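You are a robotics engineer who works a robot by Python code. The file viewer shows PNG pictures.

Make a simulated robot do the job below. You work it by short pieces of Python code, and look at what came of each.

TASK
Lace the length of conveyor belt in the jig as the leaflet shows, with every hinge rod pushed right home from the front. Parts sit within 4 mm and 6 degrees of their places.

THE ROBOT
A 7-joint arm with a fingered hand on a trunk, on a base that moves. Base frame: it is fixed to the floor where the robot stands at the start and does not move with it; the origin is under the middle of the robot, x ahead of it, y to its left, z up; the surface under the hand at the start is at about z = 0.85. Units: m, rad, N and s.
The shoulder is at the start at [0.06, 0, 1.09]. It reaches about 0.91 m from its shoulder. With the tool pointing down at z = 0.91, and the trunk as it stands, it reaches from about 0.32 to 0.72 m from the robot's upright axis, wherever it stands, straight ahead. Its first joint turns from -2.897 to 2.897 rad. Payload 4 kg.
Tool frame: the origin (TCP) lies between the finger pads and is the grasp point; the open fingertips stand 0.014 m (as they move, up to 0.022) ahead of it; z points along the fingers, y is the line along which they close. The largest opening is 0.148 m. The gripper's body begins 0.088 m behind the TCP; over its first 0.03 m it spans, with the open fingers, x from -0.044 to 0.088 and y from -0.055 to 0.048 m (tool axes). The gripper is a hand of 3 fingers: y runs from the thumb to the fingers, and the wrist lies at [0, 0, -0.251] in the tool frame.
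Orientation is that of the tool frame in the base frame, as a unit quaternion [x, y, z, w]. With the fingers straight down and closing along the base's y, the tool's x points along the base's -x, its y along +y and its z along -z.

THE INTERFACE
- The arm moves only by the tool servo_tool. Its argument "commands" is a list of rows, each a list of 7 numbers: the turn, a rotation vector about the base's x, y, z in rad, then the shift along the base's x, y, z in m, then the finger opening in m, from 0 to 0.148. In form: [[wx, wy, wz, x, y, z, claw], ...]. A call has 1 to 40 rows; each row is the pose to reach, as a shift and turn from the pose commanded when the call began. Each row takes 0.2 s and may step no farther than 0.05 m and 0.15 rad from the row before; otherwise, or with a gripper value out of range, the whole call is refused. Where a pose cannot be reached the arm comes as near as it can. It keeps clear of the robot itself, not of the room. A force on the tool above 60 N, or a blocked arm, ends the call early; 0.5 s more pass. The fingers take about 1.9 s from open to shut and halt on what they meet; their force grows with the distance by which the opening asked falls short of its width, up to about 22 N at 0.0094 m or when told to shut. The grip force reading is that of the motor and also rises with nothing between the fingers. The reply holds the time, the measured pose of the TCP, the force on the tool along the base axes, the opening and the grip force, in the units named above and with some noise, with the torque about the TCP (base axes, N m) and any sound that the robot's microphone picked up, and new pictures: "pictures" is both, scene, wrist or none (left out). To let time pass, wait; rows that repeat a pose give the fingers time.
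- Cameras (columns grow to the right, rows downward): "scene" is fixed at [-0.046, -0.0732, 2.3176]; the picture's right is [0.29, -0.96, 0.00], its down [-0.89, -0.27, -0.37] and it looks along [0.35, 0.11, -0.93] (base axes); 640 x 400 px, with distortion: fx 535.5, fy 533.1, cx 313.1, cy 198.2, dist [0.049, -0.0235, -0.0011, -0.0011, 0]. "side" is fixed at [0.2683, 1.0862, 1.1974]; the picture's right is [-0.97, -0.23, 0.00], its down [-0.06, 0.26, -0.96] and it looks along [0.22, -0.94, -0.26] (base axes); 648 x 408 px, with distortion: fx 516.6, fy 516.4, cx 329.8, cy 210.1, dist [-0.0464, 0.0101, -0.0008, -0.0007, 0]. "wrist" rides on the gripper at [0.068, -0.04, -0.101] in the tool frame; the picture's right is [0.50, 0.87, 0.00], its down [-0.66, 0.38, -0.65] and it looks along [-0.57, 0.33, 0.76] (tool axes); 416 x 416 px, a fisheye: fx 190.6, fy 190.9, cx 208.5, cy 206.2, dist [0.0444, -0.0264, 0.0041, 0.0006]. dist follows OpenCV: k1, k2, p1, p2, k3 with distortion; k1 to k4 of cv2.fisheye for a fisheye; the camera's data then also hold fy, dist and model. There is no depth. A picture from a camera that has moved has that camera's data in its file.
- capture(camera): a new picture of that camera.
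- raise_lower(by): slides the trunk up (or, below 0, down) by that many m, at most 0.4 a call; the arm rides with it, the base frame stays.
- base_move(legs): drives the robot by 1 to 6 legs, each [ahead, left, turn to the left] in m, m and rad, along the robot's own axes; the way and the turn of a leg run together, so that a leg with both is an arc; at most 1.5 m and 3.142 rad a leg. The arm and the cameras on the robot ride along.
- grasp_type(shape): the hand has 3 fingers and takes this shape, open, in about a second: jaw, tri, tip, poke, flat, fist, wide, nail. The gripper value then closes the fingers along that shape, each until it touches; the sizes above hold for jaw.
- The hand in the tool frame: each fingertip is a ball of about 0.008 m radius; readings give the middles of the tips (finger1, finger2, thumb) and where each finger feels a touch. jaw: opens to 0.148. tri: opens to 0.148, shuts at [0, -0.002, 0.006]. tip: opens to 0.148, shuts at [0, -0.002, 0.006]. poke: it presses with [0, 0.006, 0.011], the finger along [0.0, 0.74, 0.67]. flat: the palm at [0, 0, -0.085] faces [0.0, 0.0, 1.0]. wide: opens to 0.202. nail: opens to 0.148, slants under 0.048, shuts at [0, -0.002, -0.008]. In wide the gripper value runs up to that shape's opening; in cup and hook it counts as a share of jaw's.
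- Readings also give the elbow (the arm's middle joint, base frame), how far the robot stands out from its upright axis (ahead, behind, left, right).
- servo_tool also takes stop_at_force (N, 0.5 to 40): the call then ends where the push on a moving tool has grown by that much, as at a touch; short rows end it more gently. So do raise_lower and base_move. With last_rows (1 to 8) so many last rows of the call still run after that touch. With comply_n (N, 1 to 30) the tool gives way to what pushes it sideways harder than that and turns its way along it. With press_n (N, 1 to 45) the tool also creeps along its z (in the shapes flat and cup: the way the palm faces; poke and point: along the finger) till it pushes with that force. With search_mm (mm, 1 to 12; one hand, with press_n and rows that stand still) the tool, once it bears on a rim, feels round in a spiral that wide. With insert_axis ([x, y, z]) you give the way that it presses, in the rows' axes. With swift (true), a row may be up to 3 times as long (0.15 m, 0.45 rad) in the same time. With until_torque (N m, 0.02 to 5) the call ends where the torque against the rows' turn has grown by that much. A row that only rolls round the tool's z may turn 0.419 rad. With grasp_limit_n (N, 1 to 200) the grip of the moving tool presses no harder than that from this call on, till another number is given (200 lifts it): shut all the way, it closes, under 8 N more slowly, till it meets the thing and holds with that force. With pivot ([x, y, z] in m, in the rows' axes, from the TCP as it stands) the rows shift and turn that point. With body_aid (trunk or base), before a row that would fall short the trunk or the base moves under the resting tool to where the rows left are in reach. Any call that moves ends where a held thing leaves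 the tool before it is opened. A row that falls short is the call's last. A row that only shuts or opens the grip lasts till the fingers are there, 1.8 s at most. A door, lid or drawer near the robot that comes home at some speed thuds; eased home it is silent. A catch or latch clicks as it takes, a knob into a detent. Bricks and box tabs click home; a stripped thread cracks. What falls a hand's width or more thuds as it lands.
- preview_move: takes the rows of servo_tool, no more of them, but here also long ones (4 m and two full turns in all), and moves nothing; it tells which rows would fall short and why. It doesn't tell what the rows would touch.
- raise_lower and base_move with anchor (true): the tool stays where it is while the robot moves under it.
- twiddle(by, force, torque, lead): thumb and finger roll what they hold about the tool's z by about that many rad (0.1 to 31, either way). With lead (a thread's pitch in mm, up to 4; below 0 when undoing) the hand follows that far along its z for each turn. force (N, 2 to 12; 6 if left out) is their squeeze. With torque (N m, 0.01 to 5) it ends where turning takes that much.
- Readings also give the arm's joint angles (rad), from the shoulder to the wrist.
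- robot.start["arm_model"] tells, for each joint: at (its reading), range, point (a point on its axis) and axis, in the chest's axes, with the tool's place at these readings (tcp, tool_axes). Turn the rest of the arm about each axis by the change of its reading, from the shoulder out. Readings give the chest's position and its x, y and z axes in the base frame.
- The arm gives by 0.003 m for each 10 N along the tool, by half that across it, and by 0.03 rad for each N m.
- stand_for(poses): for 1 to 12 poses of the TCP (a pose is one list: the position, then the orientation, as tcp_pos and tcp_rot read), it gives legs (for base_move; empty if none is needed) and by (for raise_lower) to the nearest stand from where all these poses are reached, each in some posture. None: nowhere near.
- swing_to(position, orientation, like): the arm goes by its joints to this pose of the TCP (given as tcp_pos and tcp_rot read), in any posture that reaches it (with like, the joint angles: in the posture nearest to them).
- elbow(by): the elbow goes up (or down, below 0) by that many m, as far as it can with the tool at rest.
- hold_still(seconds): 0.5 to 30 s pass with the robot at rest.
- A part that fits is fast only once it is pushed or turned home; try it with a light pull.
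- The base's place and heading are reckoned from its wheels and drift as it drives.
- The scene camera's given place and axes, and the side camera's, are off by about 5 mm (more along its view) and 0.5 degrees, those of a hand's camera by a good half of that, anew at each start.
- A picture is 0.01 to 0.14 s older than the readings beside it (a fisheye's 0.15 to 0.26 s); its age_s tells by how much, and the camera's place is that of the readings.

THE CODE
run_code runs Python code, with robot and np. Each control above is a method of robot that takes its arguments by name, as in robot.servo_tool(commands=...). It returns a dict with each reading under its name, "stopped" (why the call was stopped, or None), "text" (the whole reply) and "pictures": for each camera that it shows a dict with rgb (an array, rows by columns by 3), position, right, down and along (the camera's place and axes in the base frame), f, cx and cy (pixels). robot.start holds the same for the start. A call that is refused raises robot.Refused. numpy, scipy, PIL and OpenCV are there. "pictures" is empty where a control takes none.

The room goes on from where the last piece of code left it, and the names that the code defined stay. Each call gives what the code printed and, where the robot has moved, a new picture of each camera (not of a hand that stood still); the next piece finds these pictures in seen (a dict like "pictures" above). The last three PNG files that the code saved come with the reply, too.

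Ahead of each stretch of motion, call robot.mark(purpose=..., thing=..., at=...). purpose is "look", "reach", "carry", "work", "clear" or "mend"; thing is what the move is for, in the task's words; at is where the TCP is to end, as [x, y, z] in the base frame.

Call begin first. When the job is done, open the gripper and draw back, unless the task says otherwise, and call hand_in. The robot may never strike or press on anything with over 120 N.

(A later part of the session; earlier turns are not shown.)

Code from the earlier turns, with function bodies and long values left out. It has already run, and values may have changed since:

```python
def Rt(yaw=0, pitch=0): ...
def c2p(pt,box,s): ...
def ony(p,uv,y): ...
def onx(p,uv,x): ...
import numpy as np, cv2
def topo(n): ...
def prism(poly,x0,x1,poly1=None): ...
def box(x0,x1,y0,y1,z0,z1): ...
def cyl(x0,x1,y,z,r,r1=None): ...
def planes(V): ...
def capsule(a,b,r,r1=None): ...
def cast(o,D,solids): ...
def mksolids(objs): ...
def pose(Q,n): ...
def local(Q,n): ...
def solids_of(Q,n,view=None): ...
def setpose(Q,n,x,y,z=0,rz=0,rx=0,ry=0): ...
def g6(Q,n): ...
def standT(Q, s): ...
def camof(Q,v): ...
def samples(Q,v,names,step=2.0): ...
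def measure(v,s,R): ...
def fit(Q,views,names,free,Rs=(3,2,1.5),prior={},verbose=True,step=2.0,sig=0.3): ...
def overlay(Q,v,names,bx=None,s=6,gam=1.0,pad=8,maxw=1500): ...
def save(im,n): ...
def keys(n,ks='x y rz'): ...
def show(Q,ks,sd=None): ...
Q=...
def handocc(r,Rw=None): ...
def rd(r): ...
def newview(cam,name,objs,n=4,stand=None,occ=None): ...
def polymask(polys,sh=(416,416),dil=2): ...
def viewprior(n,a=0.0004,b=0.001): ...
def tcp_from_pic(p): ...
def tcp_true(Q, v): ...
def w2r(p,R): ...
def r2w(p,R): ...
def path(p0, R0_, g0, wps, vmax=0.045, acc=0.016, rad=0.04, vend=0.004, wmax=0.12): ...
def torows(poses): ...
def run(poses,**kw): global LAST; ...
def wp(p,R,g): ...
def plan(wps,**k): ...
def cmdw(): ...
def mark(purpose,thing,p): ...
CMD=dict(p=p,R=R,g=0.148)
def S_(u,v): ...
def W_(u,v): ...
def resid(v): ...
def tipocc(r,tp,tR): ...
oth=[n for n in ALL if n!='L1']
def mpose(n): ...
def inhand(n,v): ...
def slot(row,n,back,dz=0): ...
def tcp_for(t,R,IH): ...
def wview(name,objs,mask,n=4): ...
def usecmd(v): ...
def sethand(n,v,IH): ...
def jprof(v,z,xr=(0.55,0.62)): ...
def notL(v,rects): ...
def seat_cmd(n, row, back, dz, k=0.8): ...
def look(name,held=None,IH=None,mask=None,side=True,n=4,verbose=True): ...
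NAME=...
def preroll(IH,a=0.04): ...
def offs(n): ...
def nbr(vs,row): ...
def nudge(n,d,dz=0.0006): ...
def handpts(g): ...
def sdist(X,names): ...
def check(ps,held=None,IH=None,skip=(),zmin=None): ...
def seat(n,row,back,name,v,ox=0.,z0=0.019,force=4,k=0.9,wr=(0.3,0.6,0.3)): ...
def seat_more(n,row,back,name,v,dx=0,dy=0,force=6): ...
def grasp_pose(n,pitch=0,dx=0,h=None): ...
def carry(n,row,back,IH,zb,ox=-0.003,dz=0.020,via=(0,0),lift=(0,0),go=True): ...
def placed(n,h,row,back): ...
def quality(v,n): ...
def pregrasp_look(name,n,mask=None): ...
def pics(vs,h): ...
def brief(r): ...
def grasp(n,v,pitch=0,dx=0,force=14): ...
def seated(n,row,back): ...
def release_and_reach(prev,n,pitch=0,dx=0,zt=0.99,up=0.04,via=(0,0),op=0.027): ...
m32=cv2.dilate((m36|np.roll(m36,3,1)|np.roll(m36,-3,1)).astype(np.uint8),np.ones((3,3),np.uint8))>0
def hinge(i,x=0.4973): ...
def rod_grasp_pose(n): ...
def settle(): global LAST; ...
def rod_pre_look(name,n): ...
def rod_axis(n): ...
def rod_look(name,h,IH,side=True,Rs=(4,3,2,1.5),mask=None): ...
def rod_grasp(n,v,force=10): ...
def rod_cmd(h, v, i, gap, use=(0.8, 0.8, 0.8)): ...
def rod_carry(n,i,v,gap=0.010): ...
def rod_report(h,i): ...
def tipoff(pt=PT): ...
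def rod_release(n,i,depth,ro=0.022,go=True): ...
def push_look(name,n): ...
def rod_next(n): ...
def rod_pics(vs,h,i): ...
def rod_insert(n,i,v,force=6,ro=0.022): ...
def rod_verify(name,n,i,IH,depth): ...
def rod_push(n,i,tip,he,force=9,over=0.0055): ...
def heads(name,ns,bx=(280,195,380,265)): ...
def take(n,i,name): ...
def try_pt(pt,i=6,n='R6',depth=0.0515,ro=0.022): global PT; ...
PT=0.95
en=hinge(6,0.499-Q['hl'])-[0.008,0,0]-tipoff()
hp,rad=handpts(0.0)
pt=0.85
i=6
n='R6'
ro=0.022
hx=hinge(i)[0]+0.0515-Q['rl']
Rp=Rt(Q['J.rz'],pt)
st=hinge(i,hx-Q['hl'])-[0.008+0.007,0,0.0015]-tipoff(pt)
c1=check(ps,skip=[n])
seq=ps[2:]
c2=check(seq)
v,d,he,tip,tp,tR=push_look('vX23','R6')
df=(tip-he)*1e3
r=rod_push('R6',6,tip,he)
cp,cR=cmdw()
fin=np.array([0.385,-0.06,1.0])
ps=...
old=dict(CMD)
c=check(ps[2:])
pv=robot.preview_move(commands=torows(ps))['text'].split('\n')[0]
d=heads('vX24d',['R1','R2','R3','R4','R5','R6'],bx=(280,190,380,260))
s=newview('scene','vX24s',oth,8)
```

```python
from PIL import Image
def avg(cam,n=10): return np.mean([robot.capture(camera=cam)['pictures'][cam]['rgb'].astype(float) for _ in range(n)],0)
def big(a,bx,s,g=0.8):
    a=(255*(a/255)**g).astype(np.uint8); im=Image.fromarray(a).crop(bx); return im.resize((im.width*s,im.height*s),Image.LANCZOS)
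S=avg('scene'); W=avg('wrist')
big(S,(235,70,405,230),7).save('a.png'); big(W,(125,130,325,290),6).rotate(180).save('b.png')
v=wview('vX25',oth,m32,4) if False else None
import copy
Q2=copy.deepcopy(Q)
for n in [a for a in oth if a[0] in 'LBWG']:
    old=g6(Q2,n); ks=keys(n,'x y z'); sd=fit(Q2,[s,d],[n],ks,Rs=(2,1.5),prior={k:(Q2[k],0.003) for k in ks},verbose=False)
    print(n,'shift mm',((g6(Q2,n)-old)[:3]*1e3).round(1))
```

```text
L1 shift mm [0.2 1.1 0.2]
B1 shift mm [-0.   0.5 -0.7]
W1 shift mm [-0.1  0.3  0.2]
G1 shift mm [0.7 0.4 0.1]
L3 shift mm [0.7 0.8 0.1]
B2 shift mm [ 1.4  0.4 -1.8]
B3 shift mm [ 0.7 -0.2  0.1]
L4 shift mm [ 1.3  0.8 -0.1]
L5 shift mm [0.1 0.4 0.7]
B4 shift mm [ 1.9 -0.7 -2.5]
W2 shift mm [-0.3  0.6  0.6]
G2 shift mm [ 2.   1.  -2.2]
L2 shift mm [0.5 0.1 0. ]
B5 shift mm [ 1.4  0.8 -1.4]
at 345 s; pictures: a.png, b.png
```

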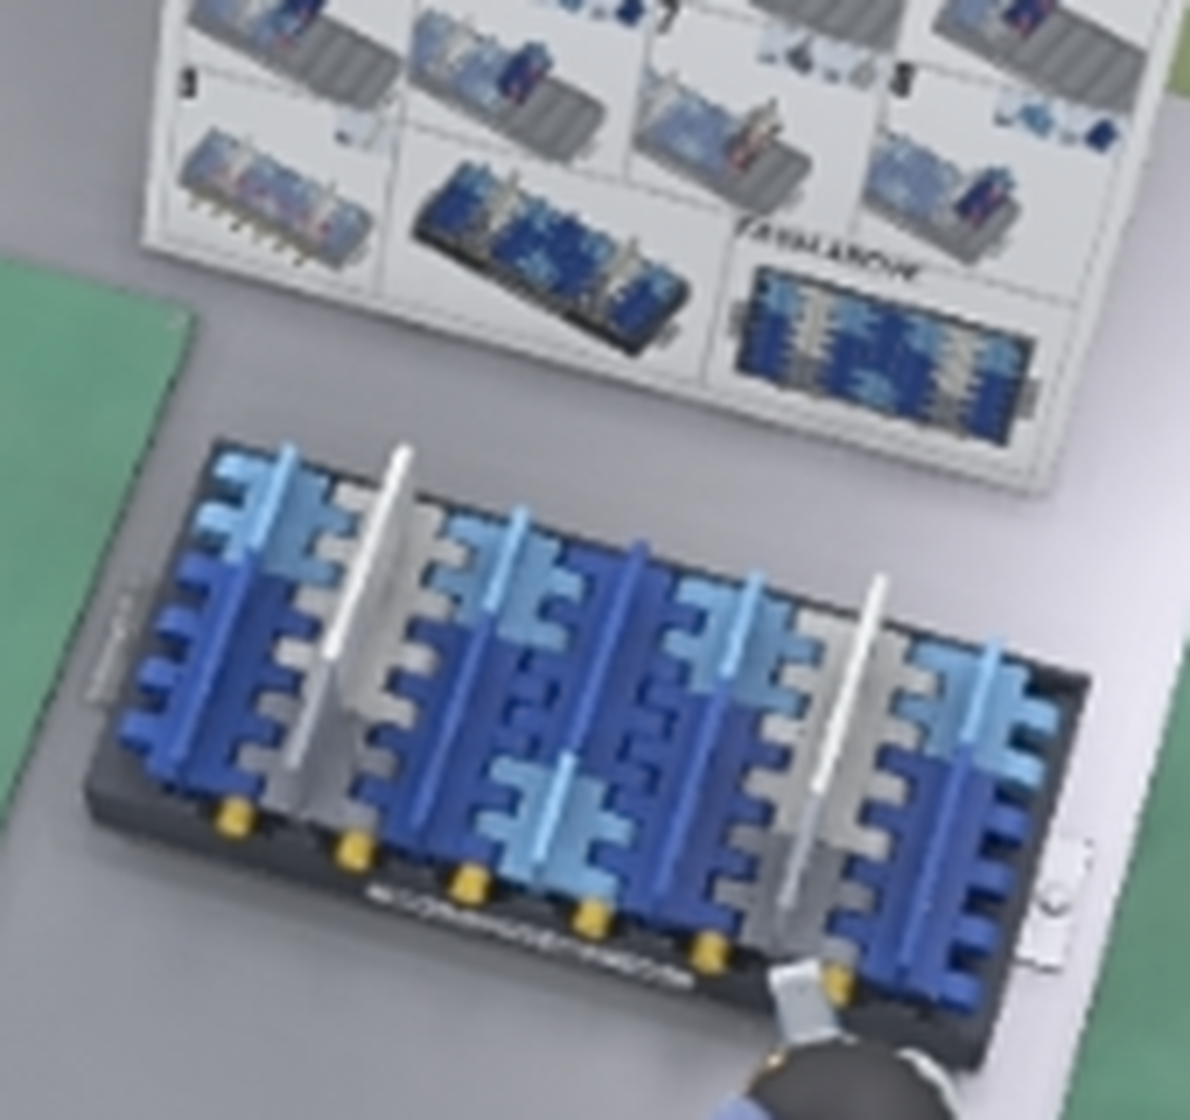

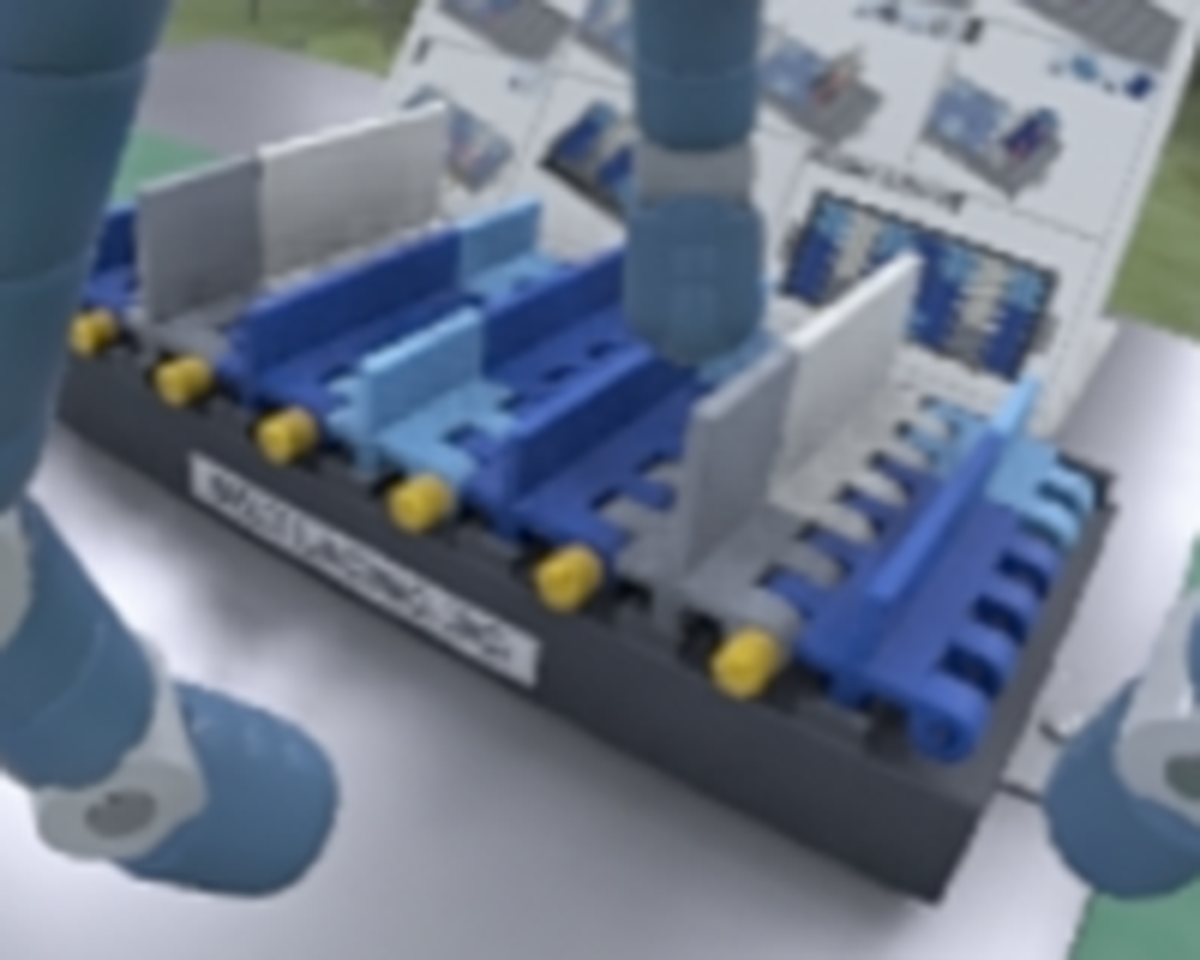

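Request:
hand_in()

```text
Handed in.
```

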